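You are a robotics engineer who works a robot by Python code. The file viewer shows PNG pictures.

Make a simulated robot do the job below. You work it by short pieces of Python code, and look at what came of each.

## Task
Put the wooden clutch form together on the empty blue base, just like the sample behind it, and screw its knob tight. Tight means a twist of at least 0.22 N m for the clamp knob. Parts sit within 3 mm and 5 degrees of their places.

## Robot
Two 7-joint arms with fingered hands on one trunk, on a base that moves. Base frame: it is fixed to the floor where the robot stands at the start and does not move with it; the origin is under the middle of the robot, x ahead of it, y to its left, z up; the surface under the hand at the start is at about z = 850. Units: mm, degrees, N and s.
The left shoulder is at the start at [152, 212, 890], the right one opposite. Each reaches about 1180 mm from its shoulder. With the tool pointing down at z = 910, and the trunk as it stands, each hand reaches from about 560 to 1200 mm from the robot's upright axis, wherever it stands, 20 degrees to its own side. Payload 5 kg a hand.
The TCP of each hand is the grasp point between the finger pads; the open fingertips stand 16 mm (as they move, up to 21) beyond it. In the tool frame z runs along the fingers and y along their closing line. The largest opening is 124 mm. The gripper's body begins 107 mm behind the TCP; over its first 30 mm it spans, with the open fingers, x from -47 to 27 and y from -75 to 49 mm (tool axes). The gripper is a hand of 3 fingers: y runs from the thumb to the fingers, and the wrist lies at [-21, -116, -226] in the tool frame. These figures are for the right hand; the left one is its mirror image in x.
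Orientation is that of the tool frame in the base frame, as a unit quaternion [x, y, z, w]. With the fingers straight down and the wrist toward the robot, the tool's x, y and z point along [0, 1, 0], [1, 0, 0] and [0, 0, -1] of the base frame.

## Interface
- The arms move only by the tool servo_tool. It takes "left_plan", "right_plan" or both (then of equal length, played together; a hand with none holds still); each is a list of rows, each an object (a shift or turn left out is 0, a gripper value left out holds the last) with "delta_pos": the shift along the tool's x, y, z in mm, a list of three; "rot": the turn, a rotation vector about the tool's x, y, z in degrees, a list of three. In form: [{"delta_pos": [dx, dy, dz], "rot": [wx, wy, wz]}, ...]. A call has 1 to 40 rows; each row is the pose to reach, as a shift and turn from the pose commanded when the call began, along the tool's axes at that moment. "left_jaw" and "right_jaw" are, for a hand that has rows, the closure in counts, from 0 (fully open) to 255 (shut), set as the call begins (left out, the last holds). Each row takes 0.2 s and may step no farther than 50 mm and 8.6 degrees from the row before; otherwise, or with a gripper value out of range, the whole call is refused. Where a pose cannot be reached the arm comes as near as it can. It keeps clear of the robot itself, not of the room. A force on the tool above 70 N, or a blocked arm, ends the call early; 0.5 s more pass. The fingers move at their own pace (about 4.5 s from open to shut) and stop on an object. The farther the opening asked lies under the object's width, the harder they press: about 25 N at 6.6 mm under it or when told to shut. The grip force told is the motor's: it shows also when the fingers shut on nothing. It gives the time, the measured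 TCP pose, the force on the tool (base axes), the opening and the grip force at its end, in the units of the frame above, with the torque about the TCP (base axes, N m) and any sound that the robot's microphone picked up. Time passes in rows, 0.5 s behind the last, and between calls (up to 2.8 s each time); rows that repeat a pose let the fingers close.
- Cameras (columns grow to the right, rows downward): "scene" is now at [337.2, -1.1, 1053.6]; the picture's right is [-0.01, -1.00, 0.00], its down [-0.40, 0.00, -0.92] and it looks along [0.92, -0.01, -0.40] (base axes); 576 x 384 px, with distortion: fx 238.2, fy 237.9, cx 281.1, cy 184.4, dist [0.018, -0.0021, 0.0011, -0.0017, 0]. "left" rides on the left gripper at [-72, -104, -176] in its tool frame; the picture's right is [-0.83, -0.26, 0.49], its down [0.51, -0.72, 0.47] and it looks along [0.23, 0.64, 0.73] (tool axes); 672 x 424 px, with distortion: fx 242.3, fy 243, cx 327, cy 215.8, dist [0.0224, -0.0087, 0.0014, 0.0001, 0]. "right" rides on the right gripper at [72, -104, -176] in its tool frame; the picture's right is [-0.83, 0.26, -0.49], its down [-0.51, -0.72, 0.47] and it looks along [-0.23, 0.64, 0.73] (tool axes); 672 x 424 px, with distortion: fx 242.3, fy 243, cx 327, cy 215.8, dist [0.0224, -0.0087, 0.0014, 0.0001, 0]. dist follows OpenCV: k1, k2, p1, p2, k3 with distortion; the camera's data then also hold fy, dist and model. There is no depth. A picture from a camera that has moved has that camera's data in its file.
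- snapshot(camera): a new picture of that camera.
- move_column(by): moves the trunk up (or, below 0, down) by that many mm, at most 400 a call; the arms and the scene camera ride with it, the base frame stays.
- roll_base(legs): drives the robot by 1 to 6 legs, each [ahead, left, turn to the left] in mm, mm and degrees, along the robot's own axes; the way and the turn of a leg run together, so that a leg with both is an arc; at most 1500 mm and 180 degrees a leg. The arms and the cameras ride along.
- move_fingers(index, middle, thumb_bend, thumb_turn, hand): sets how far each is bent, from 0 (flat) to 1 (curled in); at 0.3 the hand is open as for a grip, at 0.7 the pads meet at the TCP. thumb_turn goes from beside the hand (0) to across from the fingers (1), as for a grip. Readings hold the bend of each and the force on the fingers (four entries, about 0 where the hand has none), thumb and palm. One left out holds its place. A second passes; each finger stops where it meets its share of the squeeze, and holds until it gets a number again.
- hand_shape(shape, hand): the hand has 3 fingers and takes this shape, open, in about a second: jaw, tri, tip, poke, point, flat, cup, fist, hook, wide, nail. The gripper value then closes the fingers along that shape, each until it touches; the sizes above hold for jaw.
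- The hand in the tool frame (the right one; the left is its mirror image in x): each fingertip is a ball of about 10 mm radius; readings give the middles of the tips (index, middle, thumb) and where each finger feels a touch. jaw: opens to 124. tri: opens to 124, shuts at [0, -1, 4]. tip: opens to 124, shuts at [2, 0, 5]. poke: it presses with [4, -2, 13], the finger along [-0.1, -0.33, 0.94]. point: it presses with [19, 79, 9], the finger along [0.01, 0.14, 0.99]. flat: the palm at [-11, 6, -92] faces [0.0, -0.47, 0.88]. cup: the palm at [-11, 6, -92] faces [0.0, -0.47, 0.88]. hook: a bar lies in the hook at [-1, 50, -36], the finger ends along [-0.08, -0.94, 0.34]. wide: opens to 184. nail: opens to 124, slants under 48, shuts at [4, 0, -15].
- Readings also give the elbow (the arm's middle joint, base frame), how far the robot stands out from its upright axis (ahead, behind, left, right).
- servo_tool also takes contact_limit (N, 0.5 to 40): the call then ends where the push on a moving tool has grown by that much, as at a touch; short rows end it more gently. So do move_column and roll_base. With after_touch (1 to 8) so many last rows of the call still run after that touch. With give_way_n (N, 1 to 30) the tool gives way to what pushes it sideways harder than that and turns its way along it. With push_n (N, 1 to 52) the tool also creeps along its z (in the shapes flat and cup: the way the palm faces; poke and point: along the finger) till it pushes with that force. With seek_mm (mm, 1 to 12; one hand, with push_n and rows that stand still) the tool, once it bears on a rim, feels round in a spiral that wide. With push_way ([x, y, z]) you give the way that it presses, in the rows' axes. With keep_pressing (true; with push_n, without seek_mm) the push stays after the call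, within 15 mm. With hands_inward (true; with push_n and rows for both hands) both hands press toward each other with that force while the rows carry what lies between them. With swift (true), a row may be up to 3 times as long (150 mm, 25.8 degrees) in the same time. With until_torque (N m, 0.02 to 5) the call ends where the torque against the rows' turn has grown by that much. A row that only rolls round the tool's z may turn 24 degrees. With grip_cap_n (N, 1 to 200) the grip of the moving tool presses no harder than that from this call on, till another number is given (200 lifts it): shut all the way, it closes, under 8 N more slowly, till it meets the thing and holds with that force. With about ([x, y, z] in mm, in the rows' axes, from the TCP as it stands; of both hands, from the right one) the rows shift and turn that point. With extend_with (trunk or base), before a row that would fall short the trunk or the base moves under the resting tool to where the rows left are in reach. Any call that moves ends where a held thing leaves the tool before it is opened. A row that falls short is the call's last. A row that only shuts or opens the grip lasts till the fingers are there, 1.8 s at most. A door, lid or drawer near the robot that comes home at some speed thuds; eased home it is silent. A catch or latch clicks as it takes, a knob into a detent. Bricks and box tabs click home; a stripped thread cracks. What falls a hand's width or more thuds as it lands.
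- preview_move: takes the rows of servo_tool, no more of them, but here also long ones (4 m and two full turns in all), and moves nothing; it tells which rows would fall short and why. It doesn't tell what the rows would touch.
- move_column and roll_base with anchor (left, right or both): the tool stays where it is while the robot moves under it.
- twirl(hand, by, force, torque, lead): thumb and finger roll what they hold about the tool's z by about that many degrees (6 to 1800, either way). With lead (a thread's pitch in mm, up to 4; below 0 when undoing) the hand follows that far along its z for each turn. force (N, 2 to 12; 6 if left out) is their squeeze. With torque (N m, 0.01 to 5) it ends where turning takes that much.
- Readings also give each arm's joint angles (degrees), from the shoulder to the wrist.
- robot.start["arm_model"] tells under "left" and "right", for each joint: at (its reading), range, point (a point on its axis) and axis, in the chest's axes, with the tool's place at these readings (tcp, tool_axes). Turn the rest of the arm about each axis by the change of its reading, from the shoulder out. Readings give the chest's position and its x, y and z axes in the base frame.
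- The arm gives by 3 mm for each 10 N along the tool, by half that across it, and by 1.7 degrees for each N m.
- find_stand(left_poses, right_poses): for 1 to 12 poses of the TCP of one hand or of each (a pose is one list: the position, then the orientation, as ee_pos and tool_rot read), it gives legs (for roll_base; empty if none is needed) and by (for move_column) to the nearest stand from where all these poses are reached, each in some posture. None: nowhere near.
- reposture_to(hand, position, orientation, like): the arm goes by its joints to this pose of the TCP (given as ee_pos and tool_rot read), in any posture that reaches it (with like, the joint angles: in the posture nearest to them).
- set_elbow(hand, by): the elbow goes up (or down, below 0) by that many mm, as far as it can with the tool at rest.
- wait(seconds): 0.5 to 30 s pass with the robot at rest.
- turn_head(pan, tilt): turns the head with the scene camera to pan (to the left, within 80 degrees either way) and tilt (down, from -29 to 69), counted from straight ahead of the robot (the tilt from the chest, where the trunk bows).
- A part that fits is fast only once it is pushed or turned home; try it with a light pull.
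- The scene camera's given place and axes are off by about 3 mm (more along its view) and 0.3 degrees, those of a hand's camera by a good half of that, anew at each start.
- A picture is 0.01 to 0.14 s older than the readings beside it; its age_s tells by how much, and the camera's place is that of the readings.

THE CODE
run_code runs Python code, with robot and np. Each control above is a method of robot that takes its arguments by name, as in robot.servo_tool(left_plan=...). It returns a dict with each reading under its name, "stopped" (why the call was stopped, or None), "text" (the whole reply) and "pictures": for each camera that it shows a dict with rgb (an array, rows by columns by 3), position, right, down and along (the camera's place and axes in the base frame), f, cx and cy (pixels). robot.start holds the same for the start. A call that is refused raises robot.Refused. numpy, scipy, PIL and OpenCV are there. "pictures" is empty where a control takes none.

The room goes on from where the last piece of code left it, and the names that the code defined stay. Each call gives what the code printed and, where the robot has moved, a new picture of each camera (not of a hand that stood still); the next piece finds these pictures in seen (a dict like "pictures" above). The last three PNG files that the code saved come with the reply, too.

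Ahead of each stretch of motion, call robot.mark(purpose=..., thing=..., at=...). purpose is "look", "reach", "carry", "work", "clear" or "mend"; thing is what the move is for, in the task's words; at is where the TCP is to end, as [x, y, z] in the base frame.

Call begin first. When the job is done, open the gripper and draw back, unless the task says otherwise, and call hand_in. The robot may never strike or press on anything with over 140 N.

Request:
begin()

```text
The code runs in /workdir/runs/start0.
time: 0.0
left_ee_pos: [636.1, 258.7, 1138.0]
left_tool_rot: [0.707, 0.707, -0.001, 0.0]
left_wrist_force: [0.1, 0.8, 0.8]
left_wrist_torque: [0.01, 0.0, 0.0]
left_grip_width: 123.5
left_gripper_force: 0.1
left_shape: jaw
left_bend: [0.3, 0.3, 0.3, 0.97]
left_finger forces: [0.0, 0.0, 0.1, 0.0, 0.1, 0.0]
left_fingertips: [[-8.5, 70.7, 4.5], [16.9, 71.4, 5.1], [-0.5, -72.0, 1.9]]
left_joint angles: [163.2, 53.2, -57.7, 107.4, 91.9, -115.2, 53.0]
left_elbow: [419.9, 576.7, 1049.4]
right_ee_pos: [656.7, -221.9, 1117.0]
right_tool_rot: [0.707, 0.707, 0.0, 0.001]
right_wrist_force: [0.0, -0.4, 0.3]
right_wrist_torque: [-0.02, 0.0, 0.0]
right_grip_width: 123.9
right_gripper_force: 0.1
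right_shape: jaw
right_bend: [0.3, 0.3, 0.3, 0.97]
right_finger forces: [0.1, 0.0, 0.0, 0.0, 0.0, 0.1]
right_fingertips: [[9.7, 71.2, 4.5], [-16.2, 72.1, 6.0], [-0.2, -72.7, 1.9]]
right_joint angles: [159.0, 49.3, -55.8, 108.3, -91.4, 115.2, -124.0]
right_elbow: [448.9, -554.3, 1040.2]
trunk travel left (down, up): [-92.0, 471.0]
robot x, y, heading: [-1.5, 1.2, 0.3]
stands out: [752.0, 304.0, 671.0, 649.0]
chest position: [138.1, -0.2, 905.2]
chest axes: [[0.698, 0.0, -0.7161], [0.0, 1.0, 0.0], [0.7161, 0.0, 0.698]]
head pan, tilt: [-0.7, 23.5]
at 0 s; pictures: scene, right, left
```

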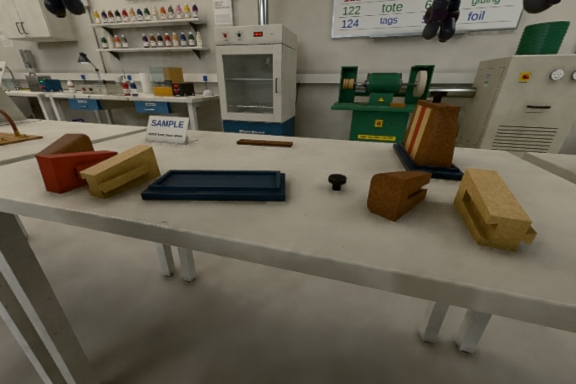

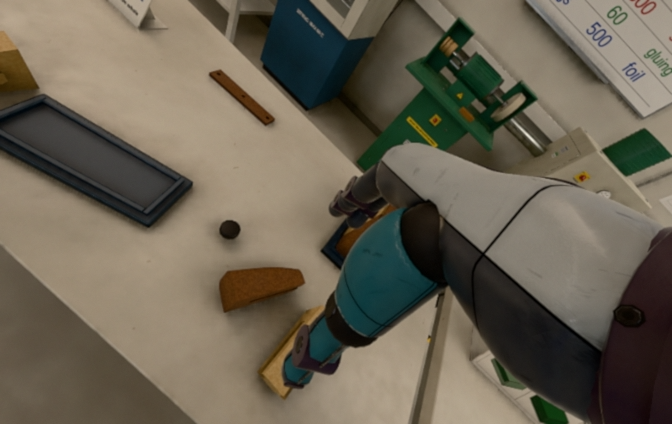

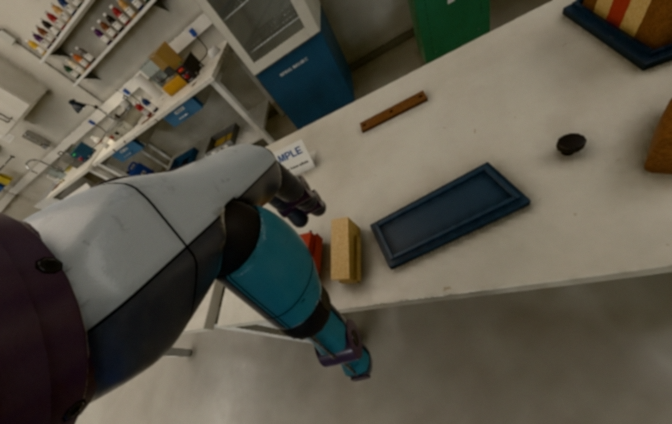

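```python
import cv2, json
from PIL import Image
print(robot.start.keys())
P=robot.start['pictures']
for k,v in P.items():
    print(k,{a:(b if a!='rgb' else b.shape) for a,b in v.items()})
print(robot.start['arm_model'])
def crop(p,x0,y0,x1,y1,s,name):
    im=p['rgb'][y0:y1,x0:x1]
    im=cv2.resize(im,None,fx=s,fy=s,interpolation=cv2.INTER_CUBIC)
    Image.fromarray(im).save(name)
crop(P['scene'],20,110,300,220,5,'a.png')
crop(P['scene'],310,70,560,260,5,'b.png')
```

```text
dict_keys(['stopped', 'text', 'time', 'left_ee_pos', 'left_tool_rot', 'left_wrist_force', 'left_wrist_torque', 'left_grip_width', 'left_gripper_force', 'left_shape', 'left_bend', 'left_finger forces', 'left_fingertips', 'left_joint angles', 'left_elbow', 'right_ee_pos', 'right_tool_rot', 'right_wrist_force', 'right_wrist_torque', 'right_grip_width', 'right_gripper_force', 'right_shape', 'right_bend', 'right_finger forces', 'right_fingertips', 'right_joint angles', 'right_elbow', 'trunk travel left (down, up)', 'robot x, y, heading', 'stands out', 'chest position', 'chest axes', 'head pan, tilt', 'pictures', 'arm_model'])
scene {'position': array([ 337.2,   -1.1, 1053.6]), 'right': array([-0.0115, -0.9999,  0.    ]), 'down': array([-0.3991,  0.0046, -0.9169]), 'along': array([ 0.9168, -0.0106, -0.3991]), 'f': 238.2, 'cx': 281.1, 'cy': 184.4, 'fy': 237.9, 'dist': array([ 0.018 , -0.0021,  0.0011, -0.0017,  0.    ]), 'model': 'radial', 'age_s': 0.044, 'rgb': (384, 576, 3)}
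right {'position': array([ 552.5, -151.3, 1293.2]), 'right': array([ 0.2618, -0.8301,  0.4923]), 'down': array([-0.7208, -0.5074, -0.4722]), 'along': array([ 0.6418, -0.2313, -0.7312]), 'f': 242.3, 'cx': 327.0, 'cy': 215.8, 'fy': 243.0, 'dist': array([ 0.0224, -0.0087,  0.0014,  0.0001,  0.    ]), 'model': 'radial', 'age_s': 0.033, 'rgb': (424, 672, 3)}
left {'position': array([ 533. ,  186.7, 1314.2]), 'right': array([-0.2612, -0.8307, -0.4917]), 'down': array([-0.7212,  0.5065, -0.4726]), 'along': array([ 0.6416,  0.2311, -0.7313]), 'f': 242.3, 'cx': 327.0, 'cy': 215.8, 'fy': 243.0, 'dist': array([ 0.0224, -0.0087,  0.0014,  0.0001,  0.    ]), 'model': 'radial', 'age_s': 0.021, 'rgb': (424, 672, 3)}
{'left': {'at': [163.21, 53.22, -57.73, 107.41, 91.86, -115.17, 53.0], 'range': [[-66.0, 170.0], [-23.0, 147.0], [-147.0, 147.0], [2.0, 144.0], [-164.0, 164.0], [-115.0, 115.0], [-172.0, 172.0]], 'point': [[20.0, 127.9, 0.0], [20.0, 211.7, 0.0], [44.8, 326.7, 82.3], [91.4, 576.7, 303.0], [44.1, 496.6, 415.3], [-61.8, 279.6, 593.8], [-7.3, 279.6, 586.8]], 'axis': [[0.0, -1.0, 0.0], [-0.9574, 0.0, 0.2888], [-0.1729, -0.801, -0.5732], [0.933, -0.3196, 0.1651], [0.3528, 0.7227, -0.5944], [-0.1009, -0.6021, -0.792], [-0.992, -0.0002, 0.1265]], 'slides': [False, False, False, False, False, False, False], 'tcp': [180.5, 258.3, 519.3], 'tool_axes': [[-0.0002, 1.0, -0.0003], [0.698, 0.0004, 0.7161], [0.7161, 0.0, -0.698]]}, 'right': {'at': [159.03, 49.3, -55.83, 108.28, -91.45, 115.16, -124.04], 'range': [[-66.0, 170.0], [-23.0, 147.0], [-147.0, 147.0], [2.0, 144.0], [-164.0, 164.0], [-115.0, 115.0], [-172.0, 172.0]], 'point': [[20.0, -128.0, 0.0], [20.0, -211.7, 0.0], [53.5, -320.5, 87.4], [120.9, -555.0, 319.6], [74.8, -468.8, 427.8], [-32.7, -243.6, 594.7], [21.9, -243.6, 587.8]],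 'axis': [[0.0, -1.0, 0.0], [0.9338, 0.0, -0.3578], [0.2334, -0.7581, 0.6089], [-0.925, -0.3663, -0.1015], [-0.3581, 0.7501, 0.556], [-0.1041, 0.5597, -0.8221], [0.9921, -0.0001, -0.1257]], 'slides': [False, False, False, False, False, False, False], 'tcp': [209.7, -222.2, 520.4], 'tool_axes': [[0.0001, 1.0, -0.0001], [0.6974, 0.0, 0.7167], [0.7167, -0.0002, -0.6974]]}}
at 0 s; pictures: a.png, b.png
```

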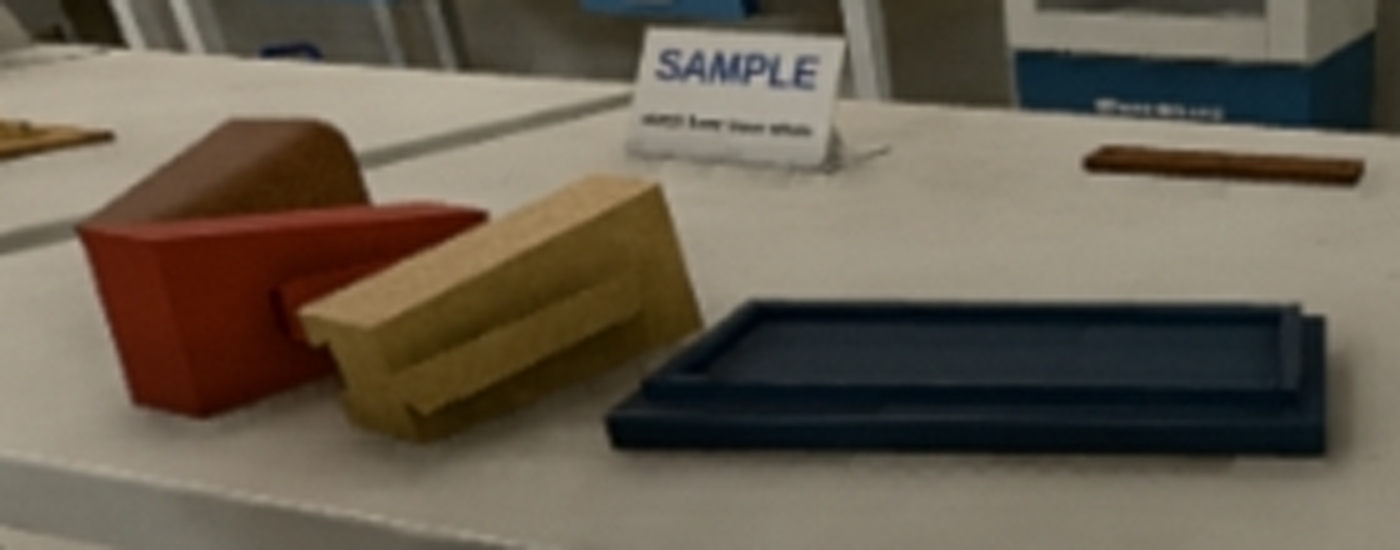

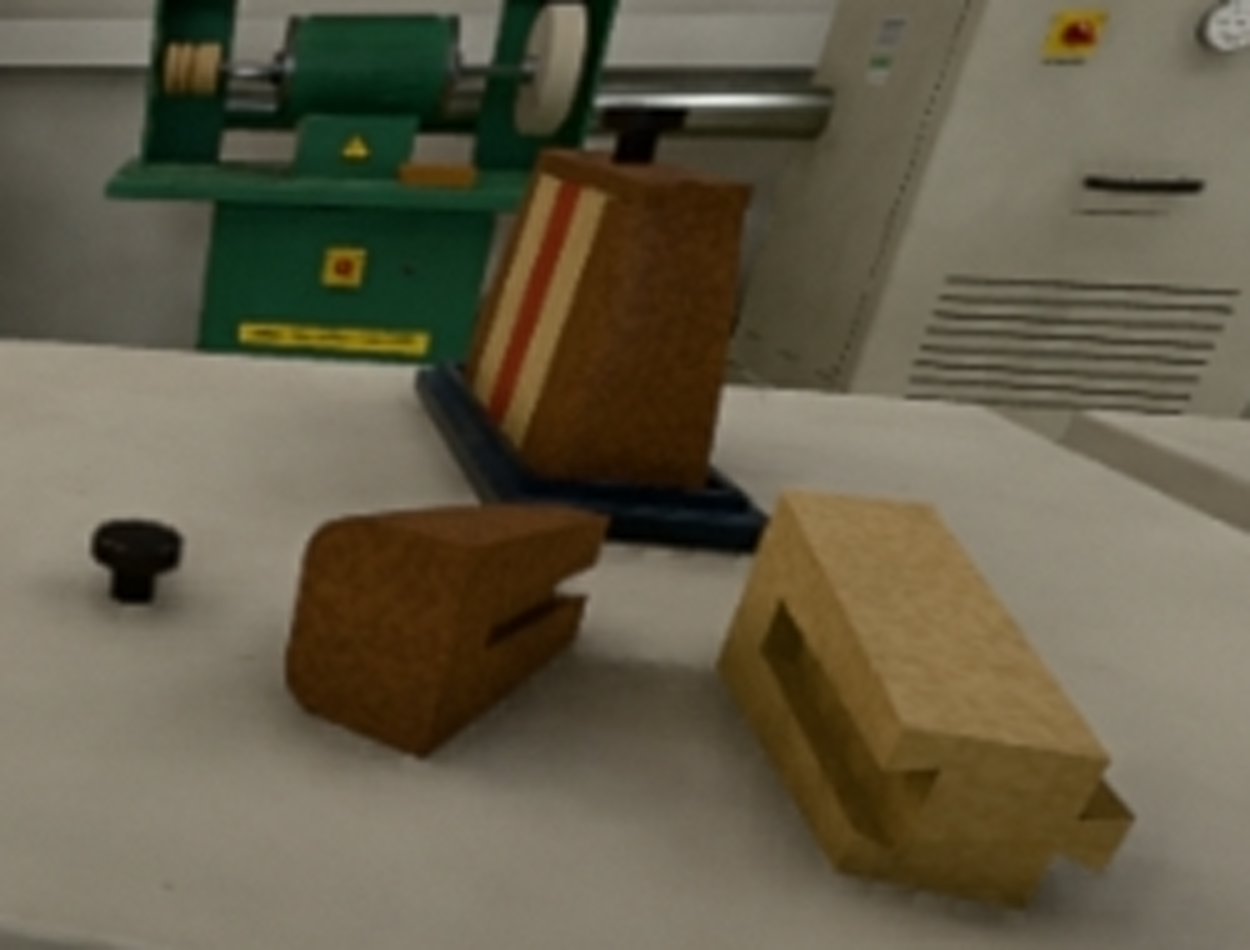

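```python
def snap(cam,n=4):
    ims=[]
    for i in range(n):
        r=robot.snapshot(camera=cam)
        p=r['pictures'][cam]
        ims.append(p['rgb'].astype(np.float32))
    q=dict(p); q['rgb']=np.clip(np.mean(ims,0)+0.5,0,255).astype(np.uint8)
    q['sd']=np.std(ims,0).mean()
    return q
S0=snap('scene');L0=snap('left');R0=snap('right')
print(S0['sd'],L0['sd'],R0['sd'])
r=robot.snapshot(camera='scene'); print(r['text'])
crop(R0,0,0,340,240,4,'a.png')
crop(R0,190,170,420,410,5,'b.png')
crop(L0,260,60,620,300,4,'c.png')
```

```text
0.6142054 1.5167384 2.767677
taken
at 0 s; pictures: a.png, b.png, c.png
```

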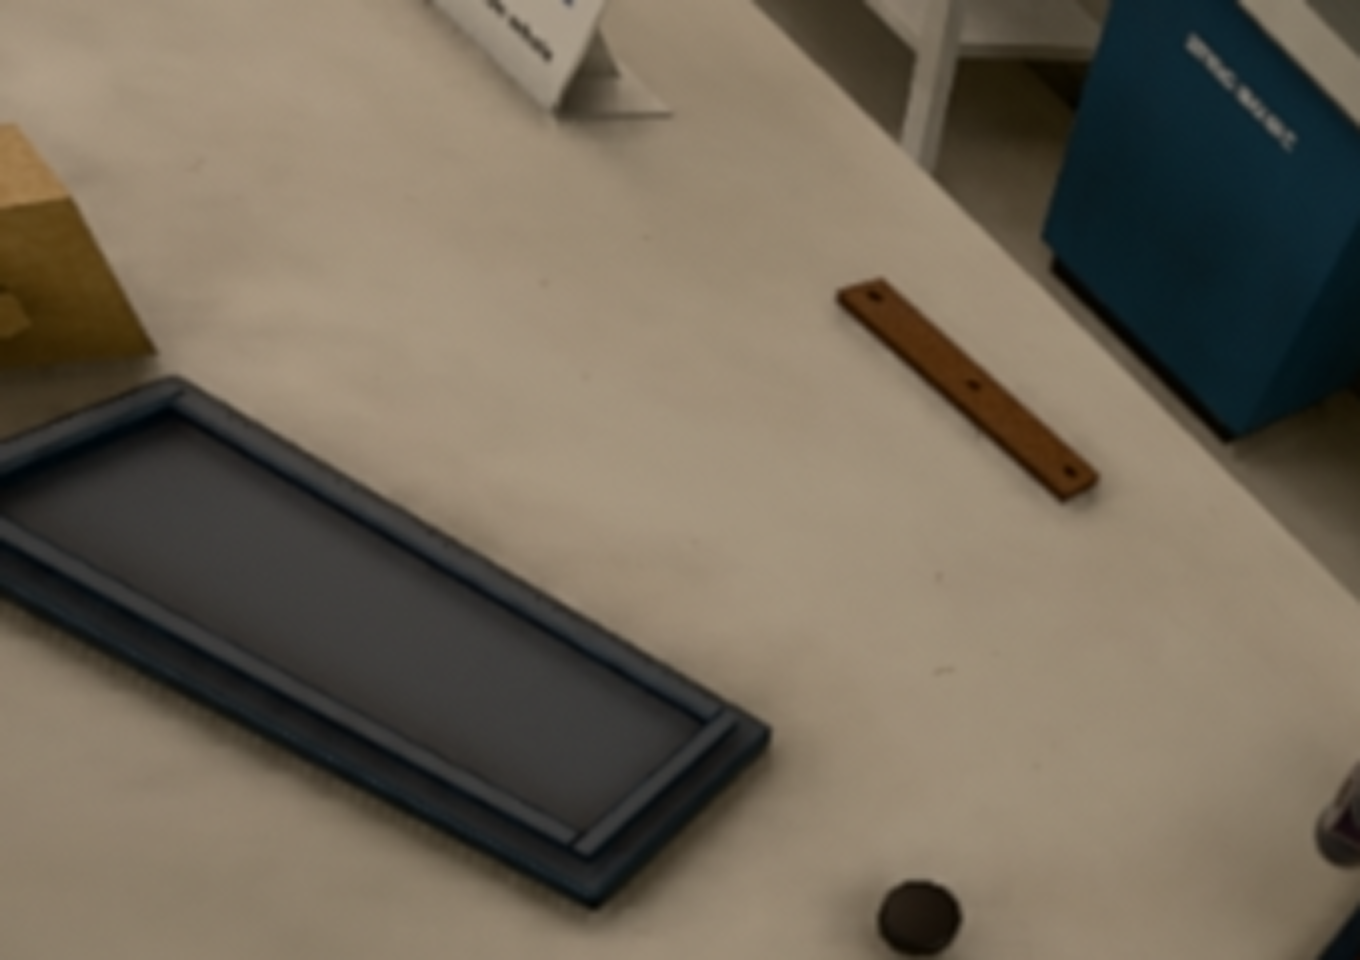

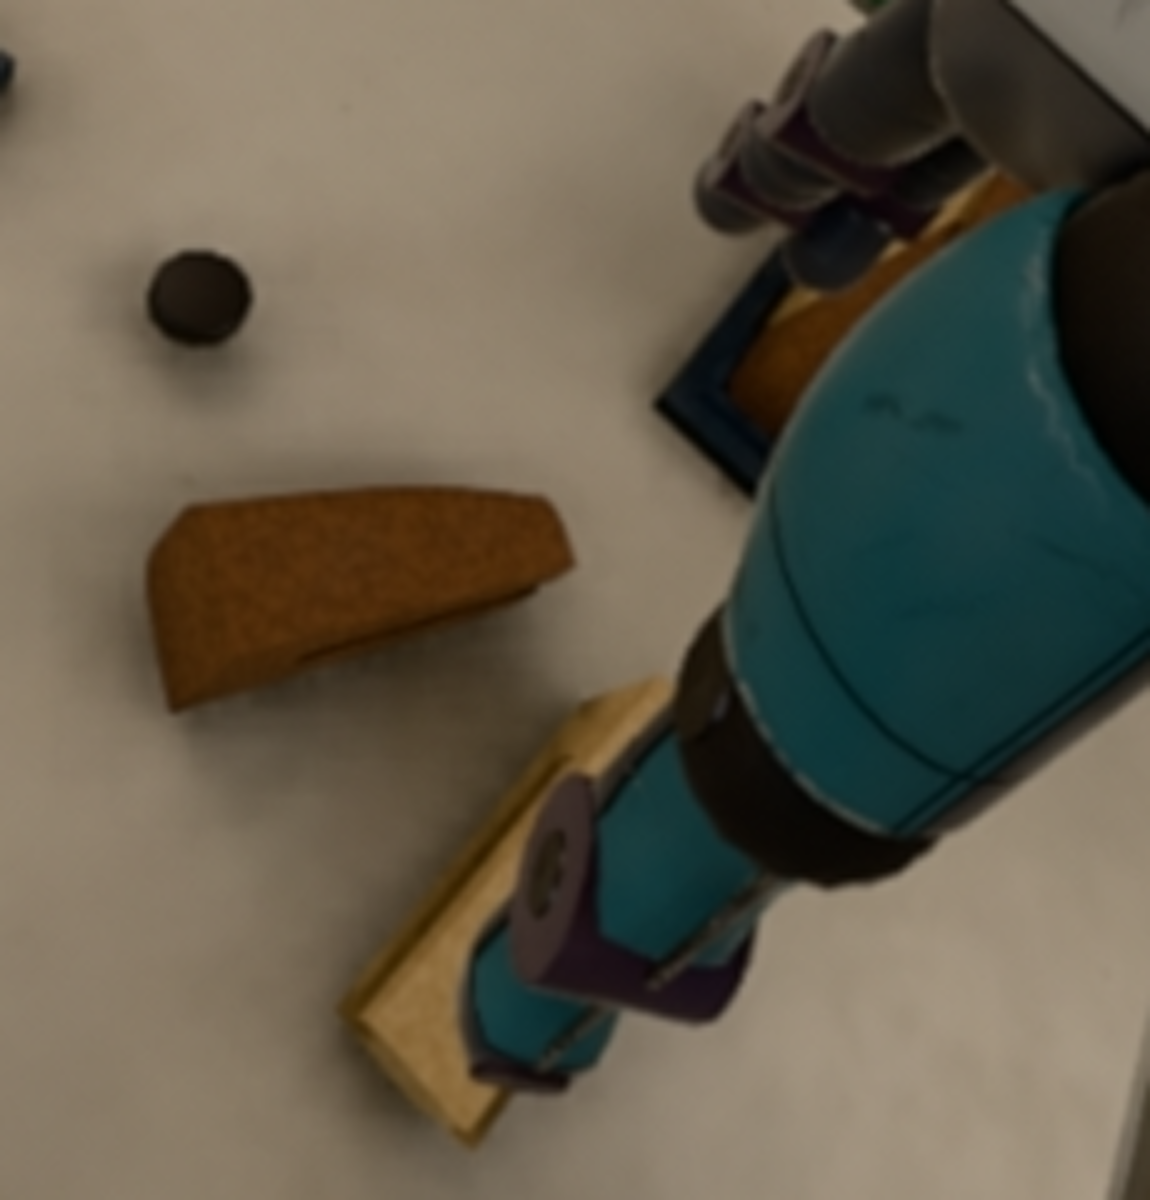

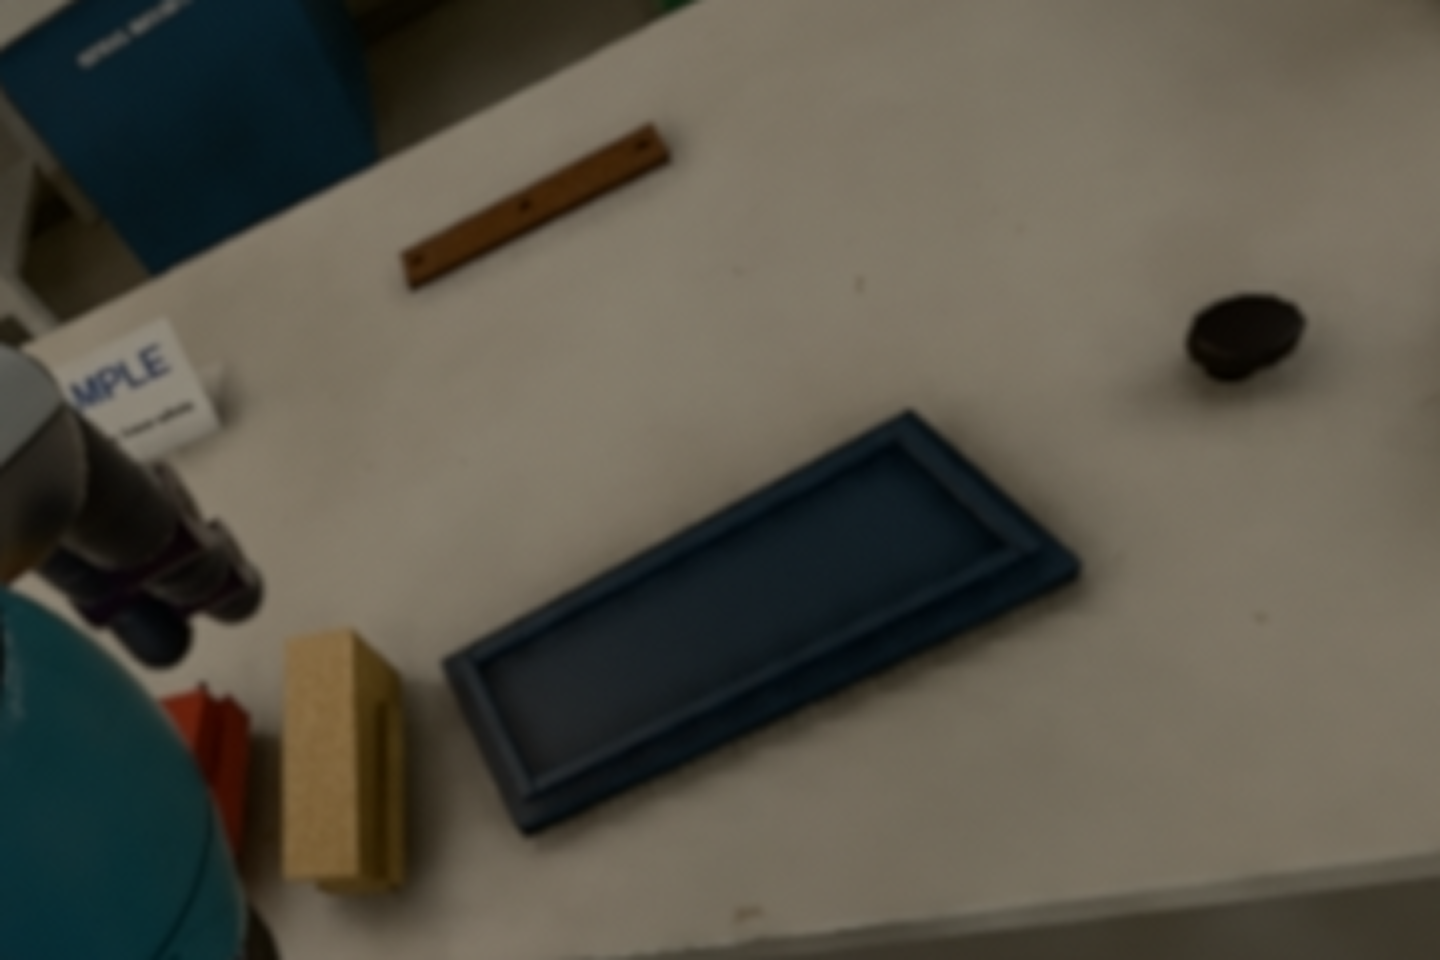

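```python
from scipy.spatial.transform import Rotation as Rot
from scipy.optimize import least_squares
np.set_printoptions(precision=2,suppress=True,linewidth=150)
def camR(p):
    M=np.array([p['right'],p['down'],p['along']],float)
    u,s,vt=np.linalg.svd(M); return u@vt
def KK(p): return np.array([[p['f'],0,p['cx']],[0,p['fy'],p['cy']],[0,0,1.]])
def proj(p,X):
    X=np.asarray(X,float); sh=X.shape[:-1]
    c=(X.reshape(-1,3)-p['position'])@camR(p).T
    x=c[:,0]/c[:,2]; y=c[:,1]/c[:,2]
    k1,k2,p1,p2,k3=p['dist']; r2=x*x+y*y
    f=1+k1*r2+k2*r2**2+k3*r2**3
    xd=x*f+2*p1*x*y+p2*(r2+2*x*x); yd=y*f+p1*(r2+2*y*y)+2*p2*x*y
    return np.stack([p['f']*xd+p['cx'],p['fy']*yd+p['cy']],-1).reshape(*sh,2)
def ray(p,uv):
    n=cv2.undistortPointsIter(np.array(uv,float).reshape(1,1,2),KK(p),np.array(p['dist'],float),None,None,(3,50,1e-9)).ravel()
    d=camR(p).T@np.array([n[0],n[1],1]); return d/np.linalg.norm(d)
def onz(p,uv,z):
    d=ray(p,uv); return p['position']+d*(z-p['position'][2])/d[2]
def tri(*obs):
    A=np.zeros((3,3));b=np.zeros(3)
    for p,uv in obs:
        d=ray(p,uv);M=np.eye(3)-np.outer(d,d);A+=M;b+=M@p['position']
    X=np.linalg.solve(A,b)
    return X,[np.round(proj(p,X)-uv,1) for p,uv in obs]
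def cp(x0,y0,s): return lambda u,v:(x0+(u+.5)/s-.5,y0+(v+.5)/s-.5)
sa=cp(20,110,5);sb=cp(310,70,5);ra=cp(0,0,4);rb=cp(190,170,5);lc=cp(260,60,4)
print('base near right',tri((S0,sa(1326,422)),(R0,ra(594,898)),(L0,lc(1081,564))))
print('base far right',tri((S0,sa(1326,316)),(R0,ra(770,730)),(L0,lc(909,408))))
print('base near left',tri((S0,sa(607,417)),(L0,lc(526,830))))
print('base far left',tri((R0,ra(174,376)),(L0,lc(443,664))))
print('bar mid',tri((R0,ra(975,385)),(L0,lc(524,205))))
print('bar l',tri((R0,ra(877,296)),(L0,lc(418,260))))
print('bar r',tri((R0,ra(1071,470)),(L0,lc(642,145))))
print('knob',tri((R0,rb(199,297)),(L0,lc(1247,325)),(S0,sb(137,536))))
print('spot',tri((R0,ra(939,577)),(L0,lc(858,284))))
def gam(im,g=0.7): return (255*(im/255.)**g).astype(np.uint8)
def crop(p,x0,y0,x1,y1,s,name,g=0.75):
    im=p['rgb'][y0:y1,x0:x1]
    im=cv2.resize(gam(im,g),None,fx=s,fy=s,interpolation=cv2.INTER_CUBIC)
    Image.fromarray(im).save(name)
def ortho(p,xr,yr,z,s):
    xs=np.arange(xr[1],xr[0],-1/s);ys=np.arange(yr[1],yr[0],-1/s)
    X,Y=np.meshgrid(xs,ys,indexing='ij')
    uv=proj(p,np.stack([X,Y,np.full_like(X,z)],-1)).astype(np.float32)
    return cv2.remap(gam(p['rgb']),uv[...,0],uv[...,1],cv2.INTER_CUBIC)
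Image.fromarray(ortho(L0,(450,1250),(-500,650),850,1.2)).save('a.png')
Image.fromarray(ortho(R0,(450,1250),(-500,650),850,1.2)).save('b.png')
crop(S0,380,80,480,190,10,'c.png')
```

```text
base near right (array([720.25, -11.61, 866.83]), [array([-0.3,  0.6]), array([ 0.8, -2.1]), array([2.1, 0.7])])
base far right (array([827.42, -14.43, 866.94]), [array([-0.2,  0.5]), array([ 0.6, -1.7]), array([1.5, 0.7])])
base near left (array([727.16, 242.75, 869.1 ]), [array([ 0.9, -0.3]), array([-0.3,  0.7])])
base far left (array([832.46, 241.38, 868.28]), [array([ 0.5, -0.6]), array([0.3, 0.5])])
bar mid (array([1142.54,   45.74,  859.72]), [array([ 0.2, -0.5]), array([0.2, 0.4])])
bar l (array([1158.89,  125.27,  861.22]), [array([ 0.2, -0.3]), array([0.1, 0.3])])
bar r (array([1124.26,  -34.47,  859.77]), [array([ 0.2, -0.3]), array([0.1, 0.3])])
knob (array([ 773.28, -117.27,  878.53]), [array([ 0.5, -2.3]), array([2.1, 1.1]), array([0.3, 0.5])])
spot (array([908.44, -34.86, 900.66]), [array([-5.3,  6.9]), array([-3.5, -8. ])])
at 0 s; pictures: a.png, b.png, c.png
```

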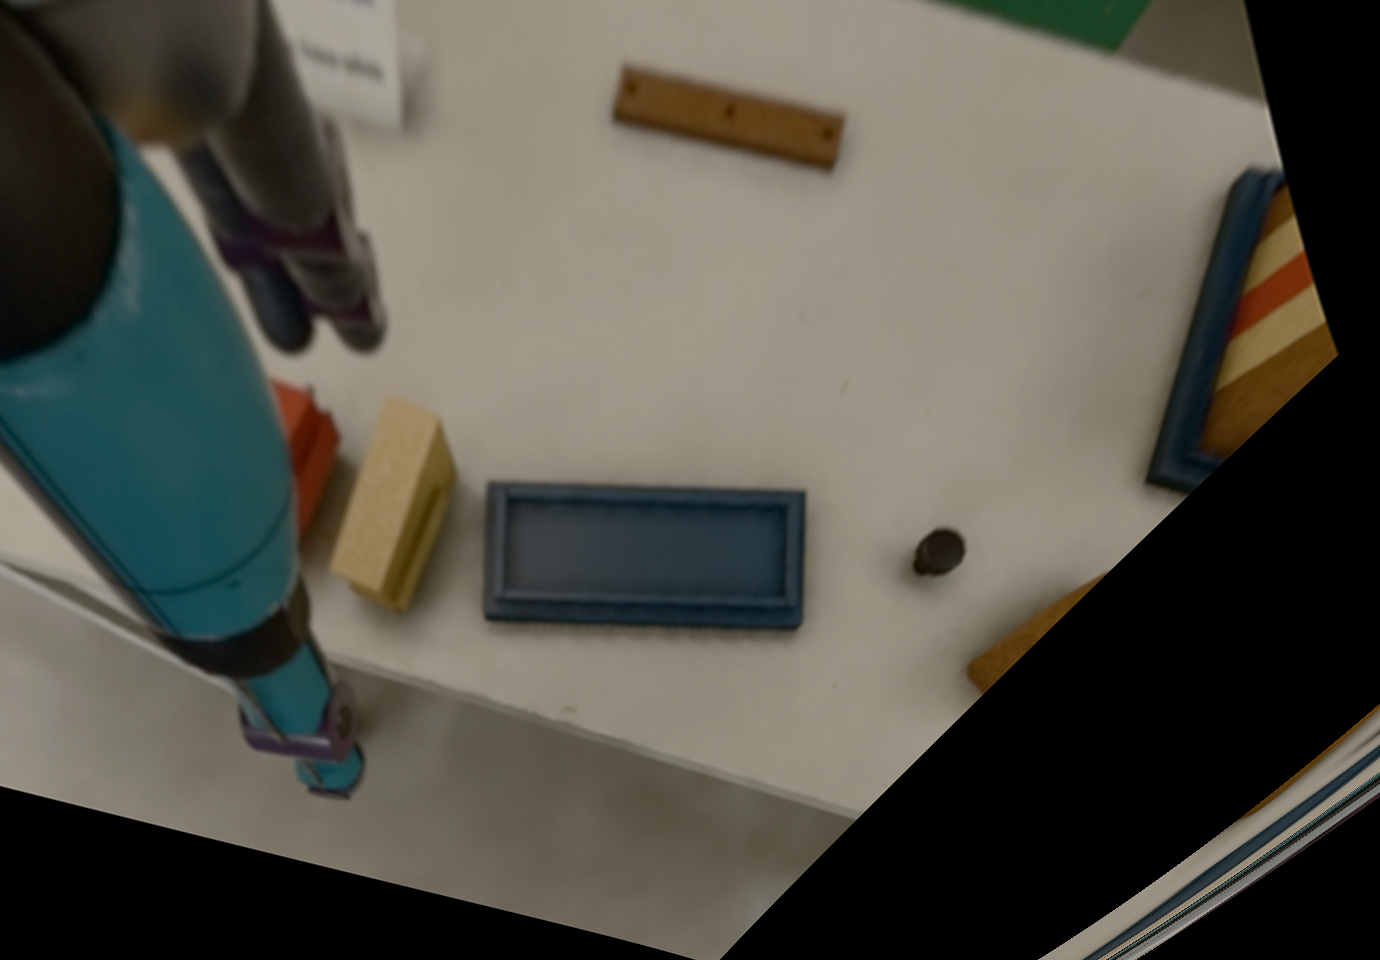

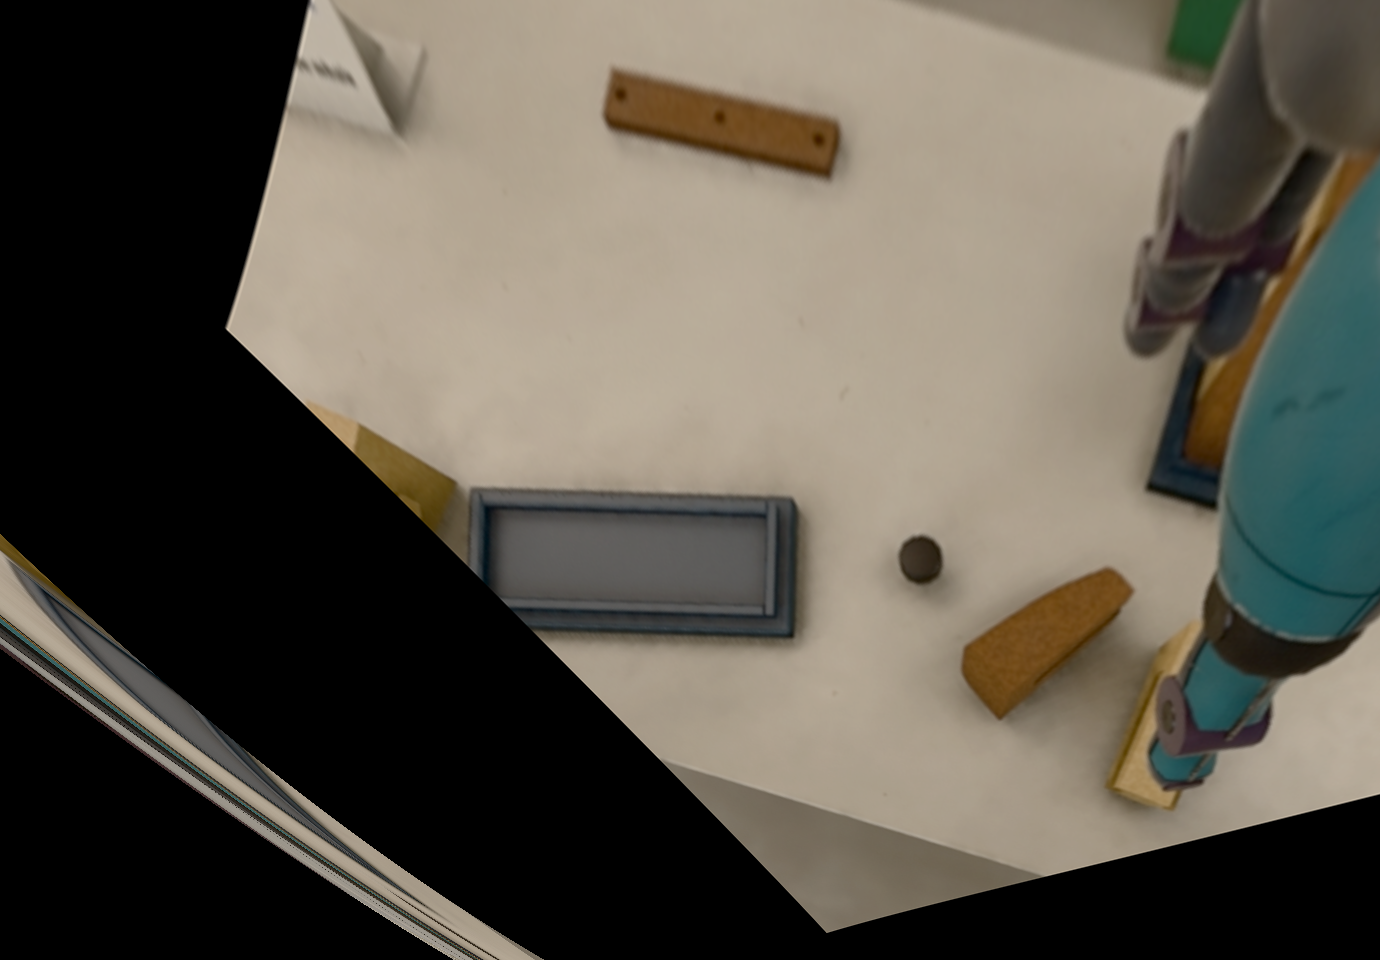

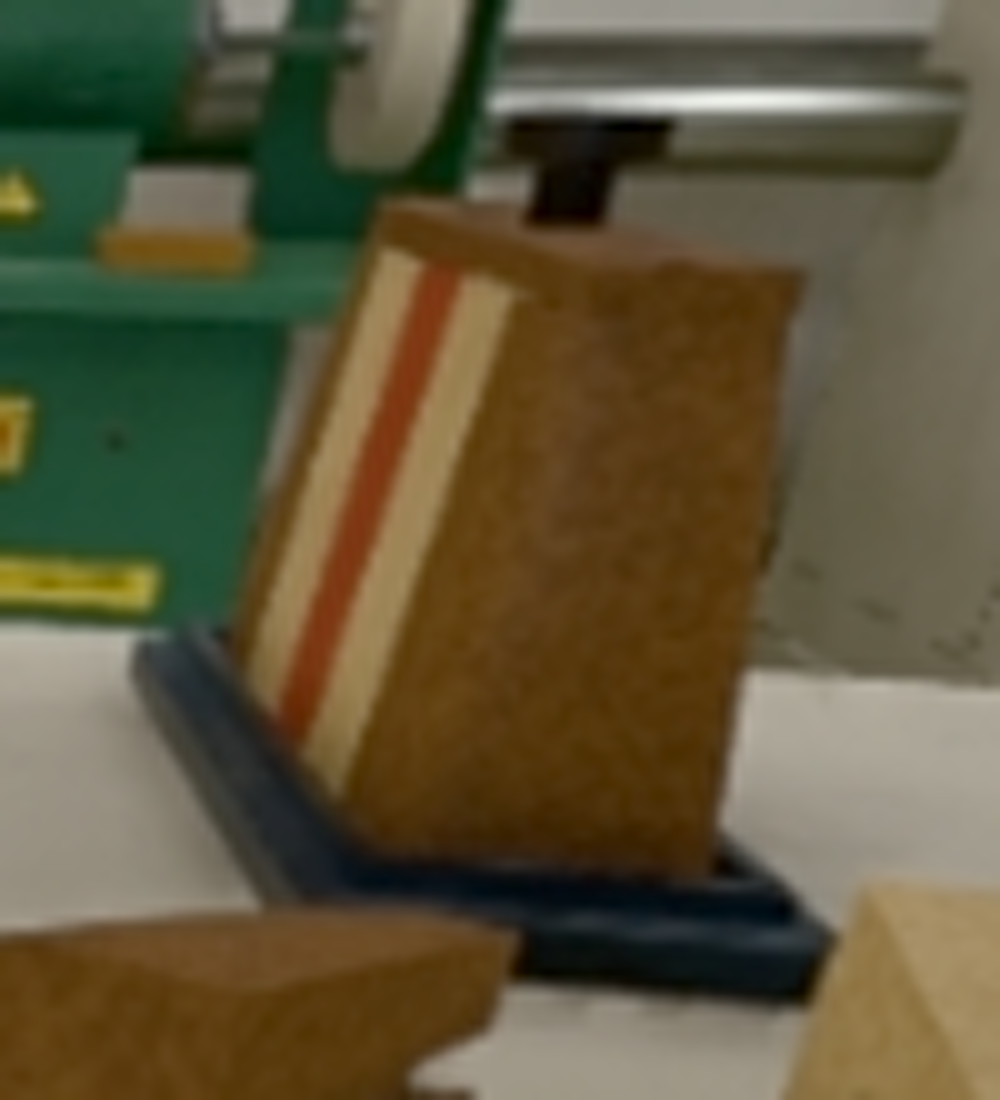

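```python
S0=snap('scene',8);L0=snap('left',12);R0=snap('right',12)
crop(S0,30,125,170,205,11,'a.png',0.65)
crop(S0,360,160,545,255,8,'b.png',0.65)
crop(L0,290,205,380,295,12,'c.png',0.6)
```

```text
at 0 s; pictures: a.png, b.png, c.png
```

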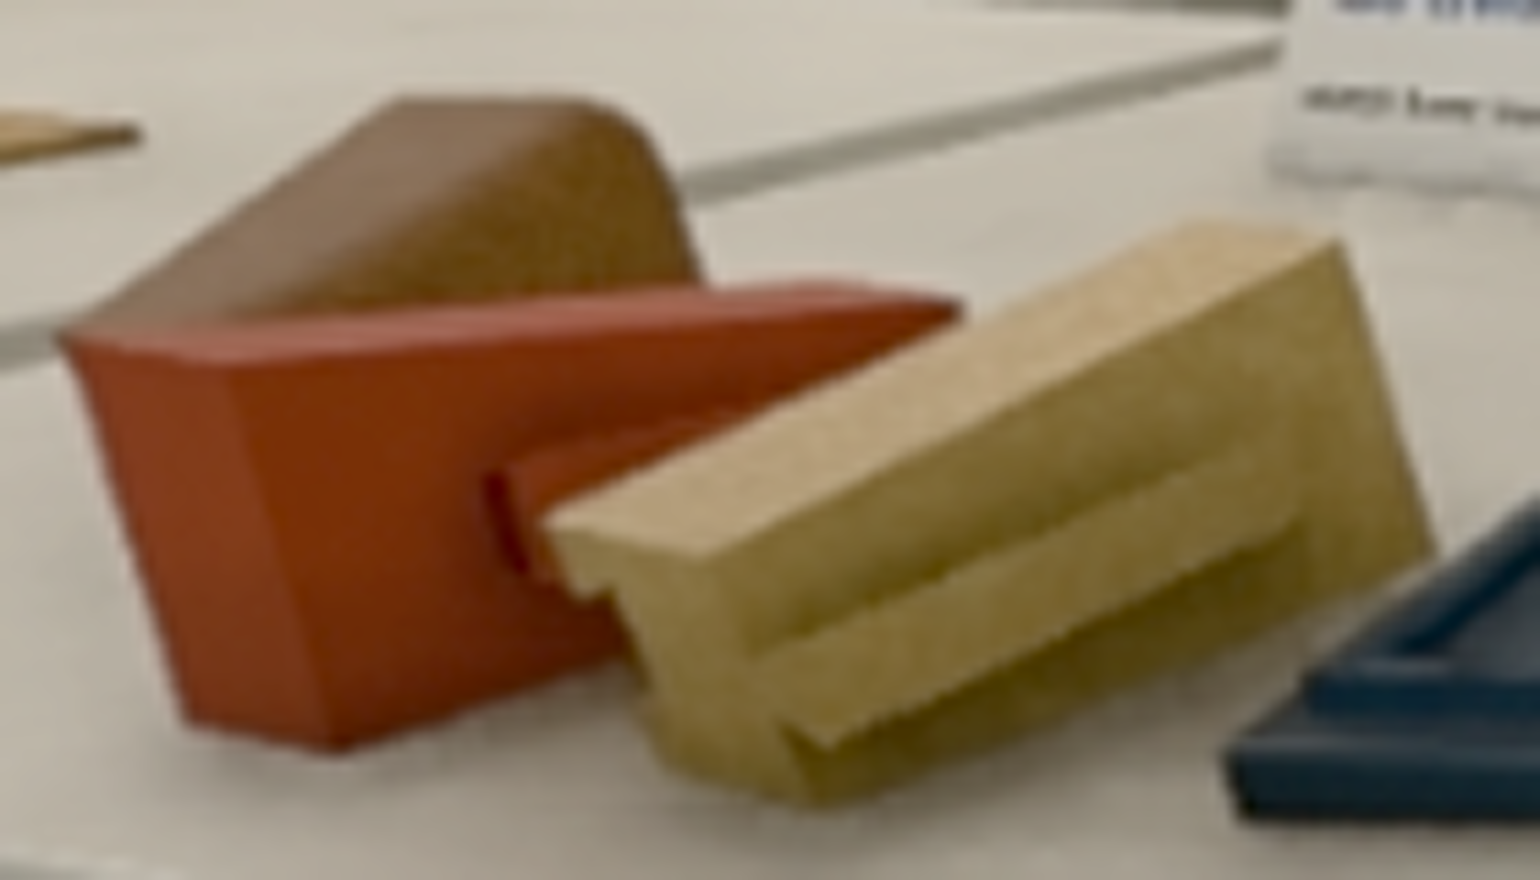

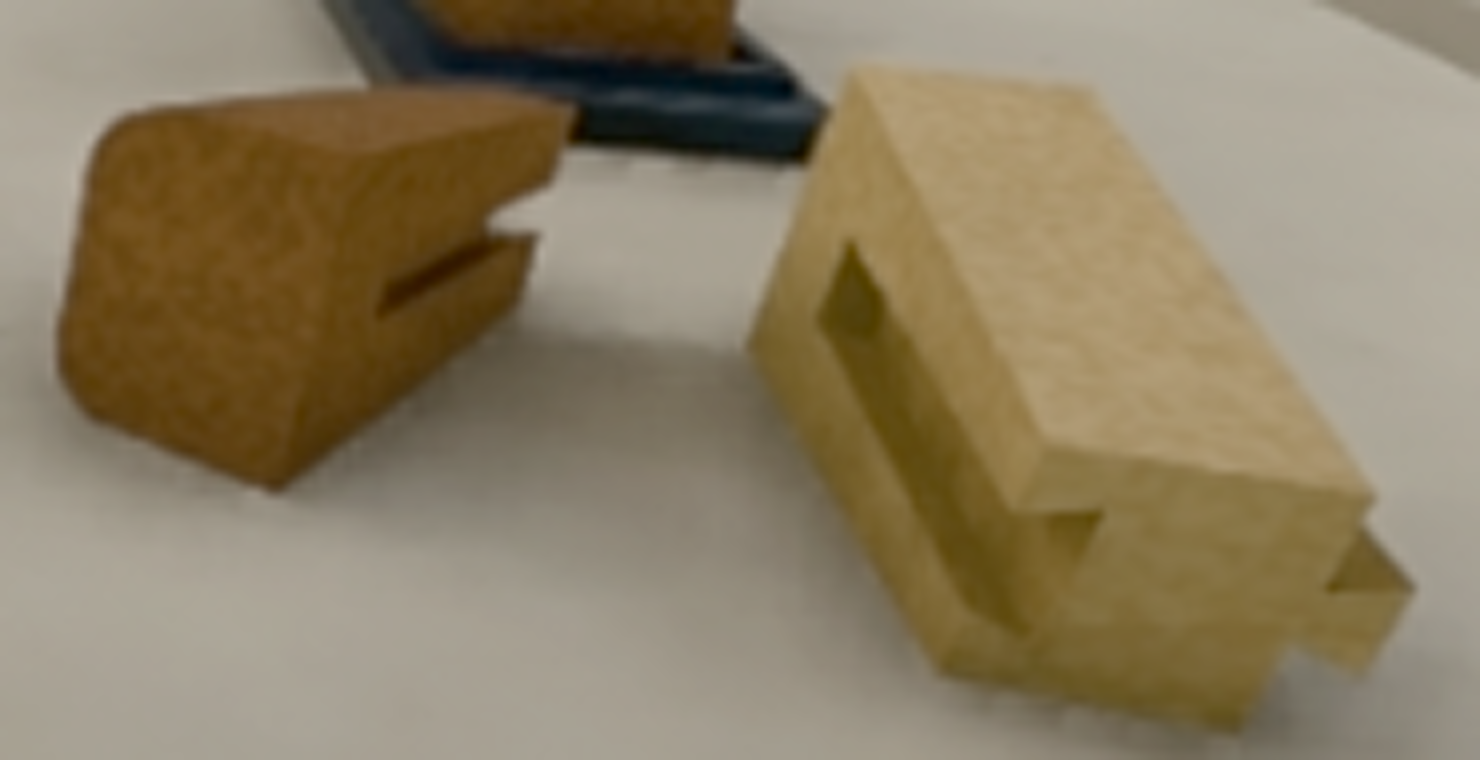

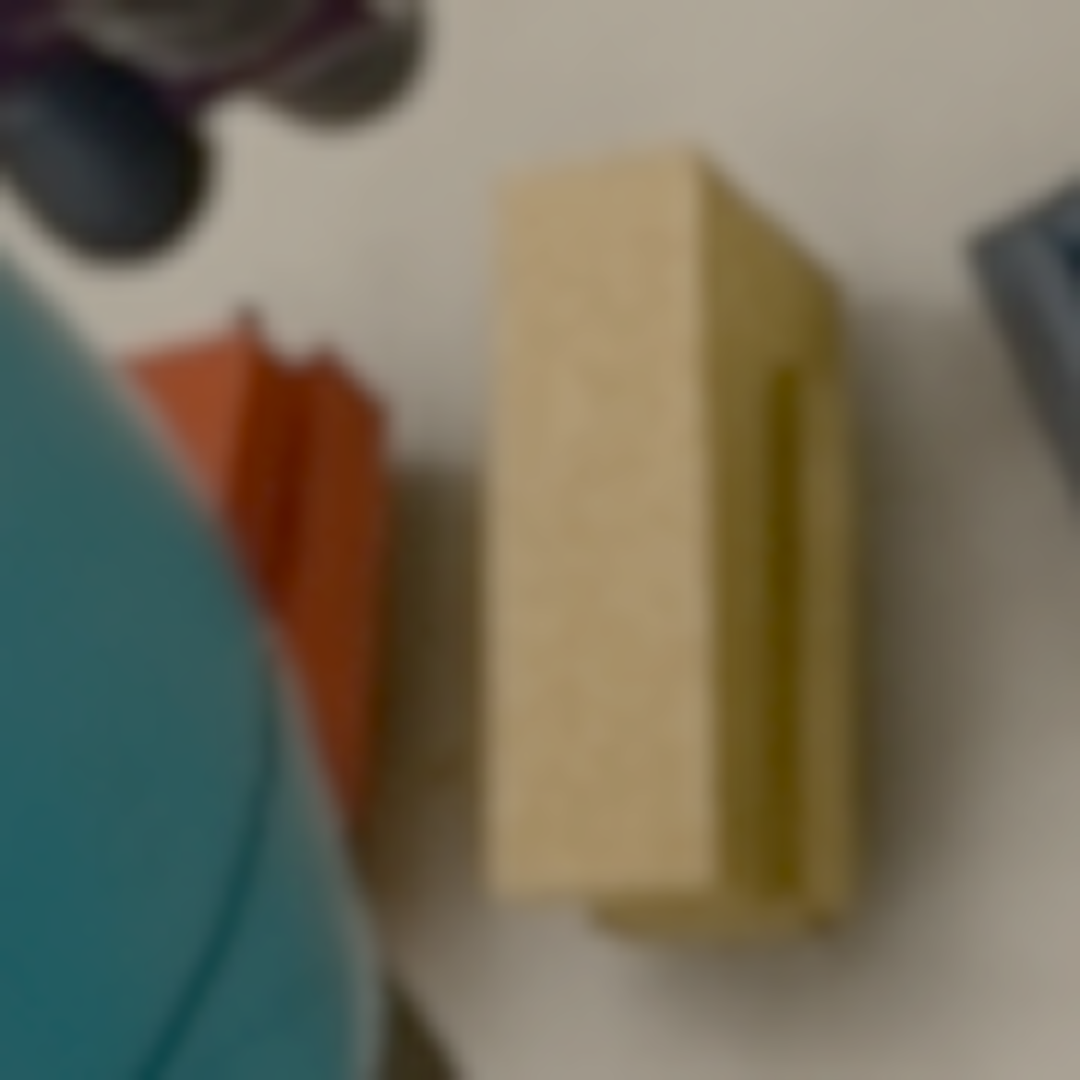

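```python
sa=cp(30,125,11);sb=cp(360,160,8);lc2=cp(290,205,12)
print('LL top face: near right',tri((S0,sa(708,556)),(L0,lc2(716,892))))
print('LL near left',tri((S0,sa(541,522)),(L0,lc2(487,898))))
print('LL far right',tri((S0,sa(1338,236)),(L0,lc2(696,144)),(R0,ra(72,197))))
print('LL far left',tri((S0,sa(1185,216)),(L0,lc2(497,178)),(R0,ra(17,123))))
print('LL far right bottom',tri((S0,sa(1442,560)),(L0,lc2(843,285)),(R0,ra(157,352))))
for n,u in dict(LLnr=(822,810),LLnl=(660,768),Knr=(335,755),Knl=(182,718)).items(): print(n,onz(S0,sa(*u),851))
for n,u in dict(RLfl=(748,348),RLnl=(937,672),RLnr=(1242,732),RBn=(276,492),RBf=(520,300)).items(): print(n,onz(S0,sb(*u),851))
def above(p,uv,XY):
    d=ray(p,uv);t=np.dot(np.array(XY[:2])-p['position'][:2],d[:2])/np.dot(d[:2],d[:2]);return p['position']+t*d
print(above(S0,sb(858,64),onz(S0,sb(748,348),851)))
print(above(S0,sb(1050,445),onz(S0,sb(937,672),851)))
print(above(S0,sb(1376,494),onz(S0,sb(1242,732),851)))
print(above(S0,sb(350,156),onz(S0,sb(276,492),851)))
print(above(S0,sa(228,364),onz(S0,sa(335,755),851)))
print('key far top',tri((S0,sa(964,302)),(L0,lc2(252,335))))
print('RB far top',tri((S0,sb(580,105)),(R0,rb(576,565))))
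print('RB near bottom',tri((S0,sb(276,492)),(R0,rb(172,713))))
```

```text
LL top face: near right (array([730.7 , 318.16, 901.88]), [array([ 0.1, -0. ]), array([-0. ,  0.1])])
LL near left (array([748.35, 356.3 , 901.32]), [array([ 0.5, -0.1]), array([-0.1,  0.3])])
LL far right (array([841.46, 268.41, 924.63]), [array([0.6, 0.2]), array([0.3, 0.7]), array([-0.1, -1.3])])
LL far left (array([857.87, 304.88, 924.59]), [array([1.1, 0.1]), array([0., 1.]), array([-0.6, -1.4])])
LL far right bottom (array([848.85, 267.22, 854.49]), [array([-0. ,  0.1]), array([0.5, 0.7]), array([ 0.7, -1.1])])
LLnr [742.62 323.39 851.  ]
LLnl [759.56 362.01 851.  ]
Knr [765.89 421.9  851.  ]
Knl [782.1  461.83 851.  ]
RLfl [ 715.49 -315.    851.  ]
RLnl [ 599.92 -268.48  851.  ]
RLnr [ 584.61 -305.52  851.  ]
RBn [ 656.33 -182.42  851.  ]
RBf [ 739.79 -277.63  851.  ]
[ 713.7  -317.13  919.24]
[ 598.13 -270.23  896.36]
[ 583.22 -306.64  896.74]
[ 656.32 -182.42  922.36]
[770.27 417.36 921.37]
key far top (array([877.62, 368.59, 901.68]), [array([-0.1,  0. ]), array([ 0. , -0.1])])
RB far top (array([ 734.8 , -277.46,  901.96]), [array([0.8, 0.1]), array([-0.4, -0.6])])
RB near bottom (array([ 650.26, -181.14,  854.13]), [array([1.3, 0.4]), array([-0.6, -1. ])])
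at 0 s; pictures: none, as the robot has not moved
```

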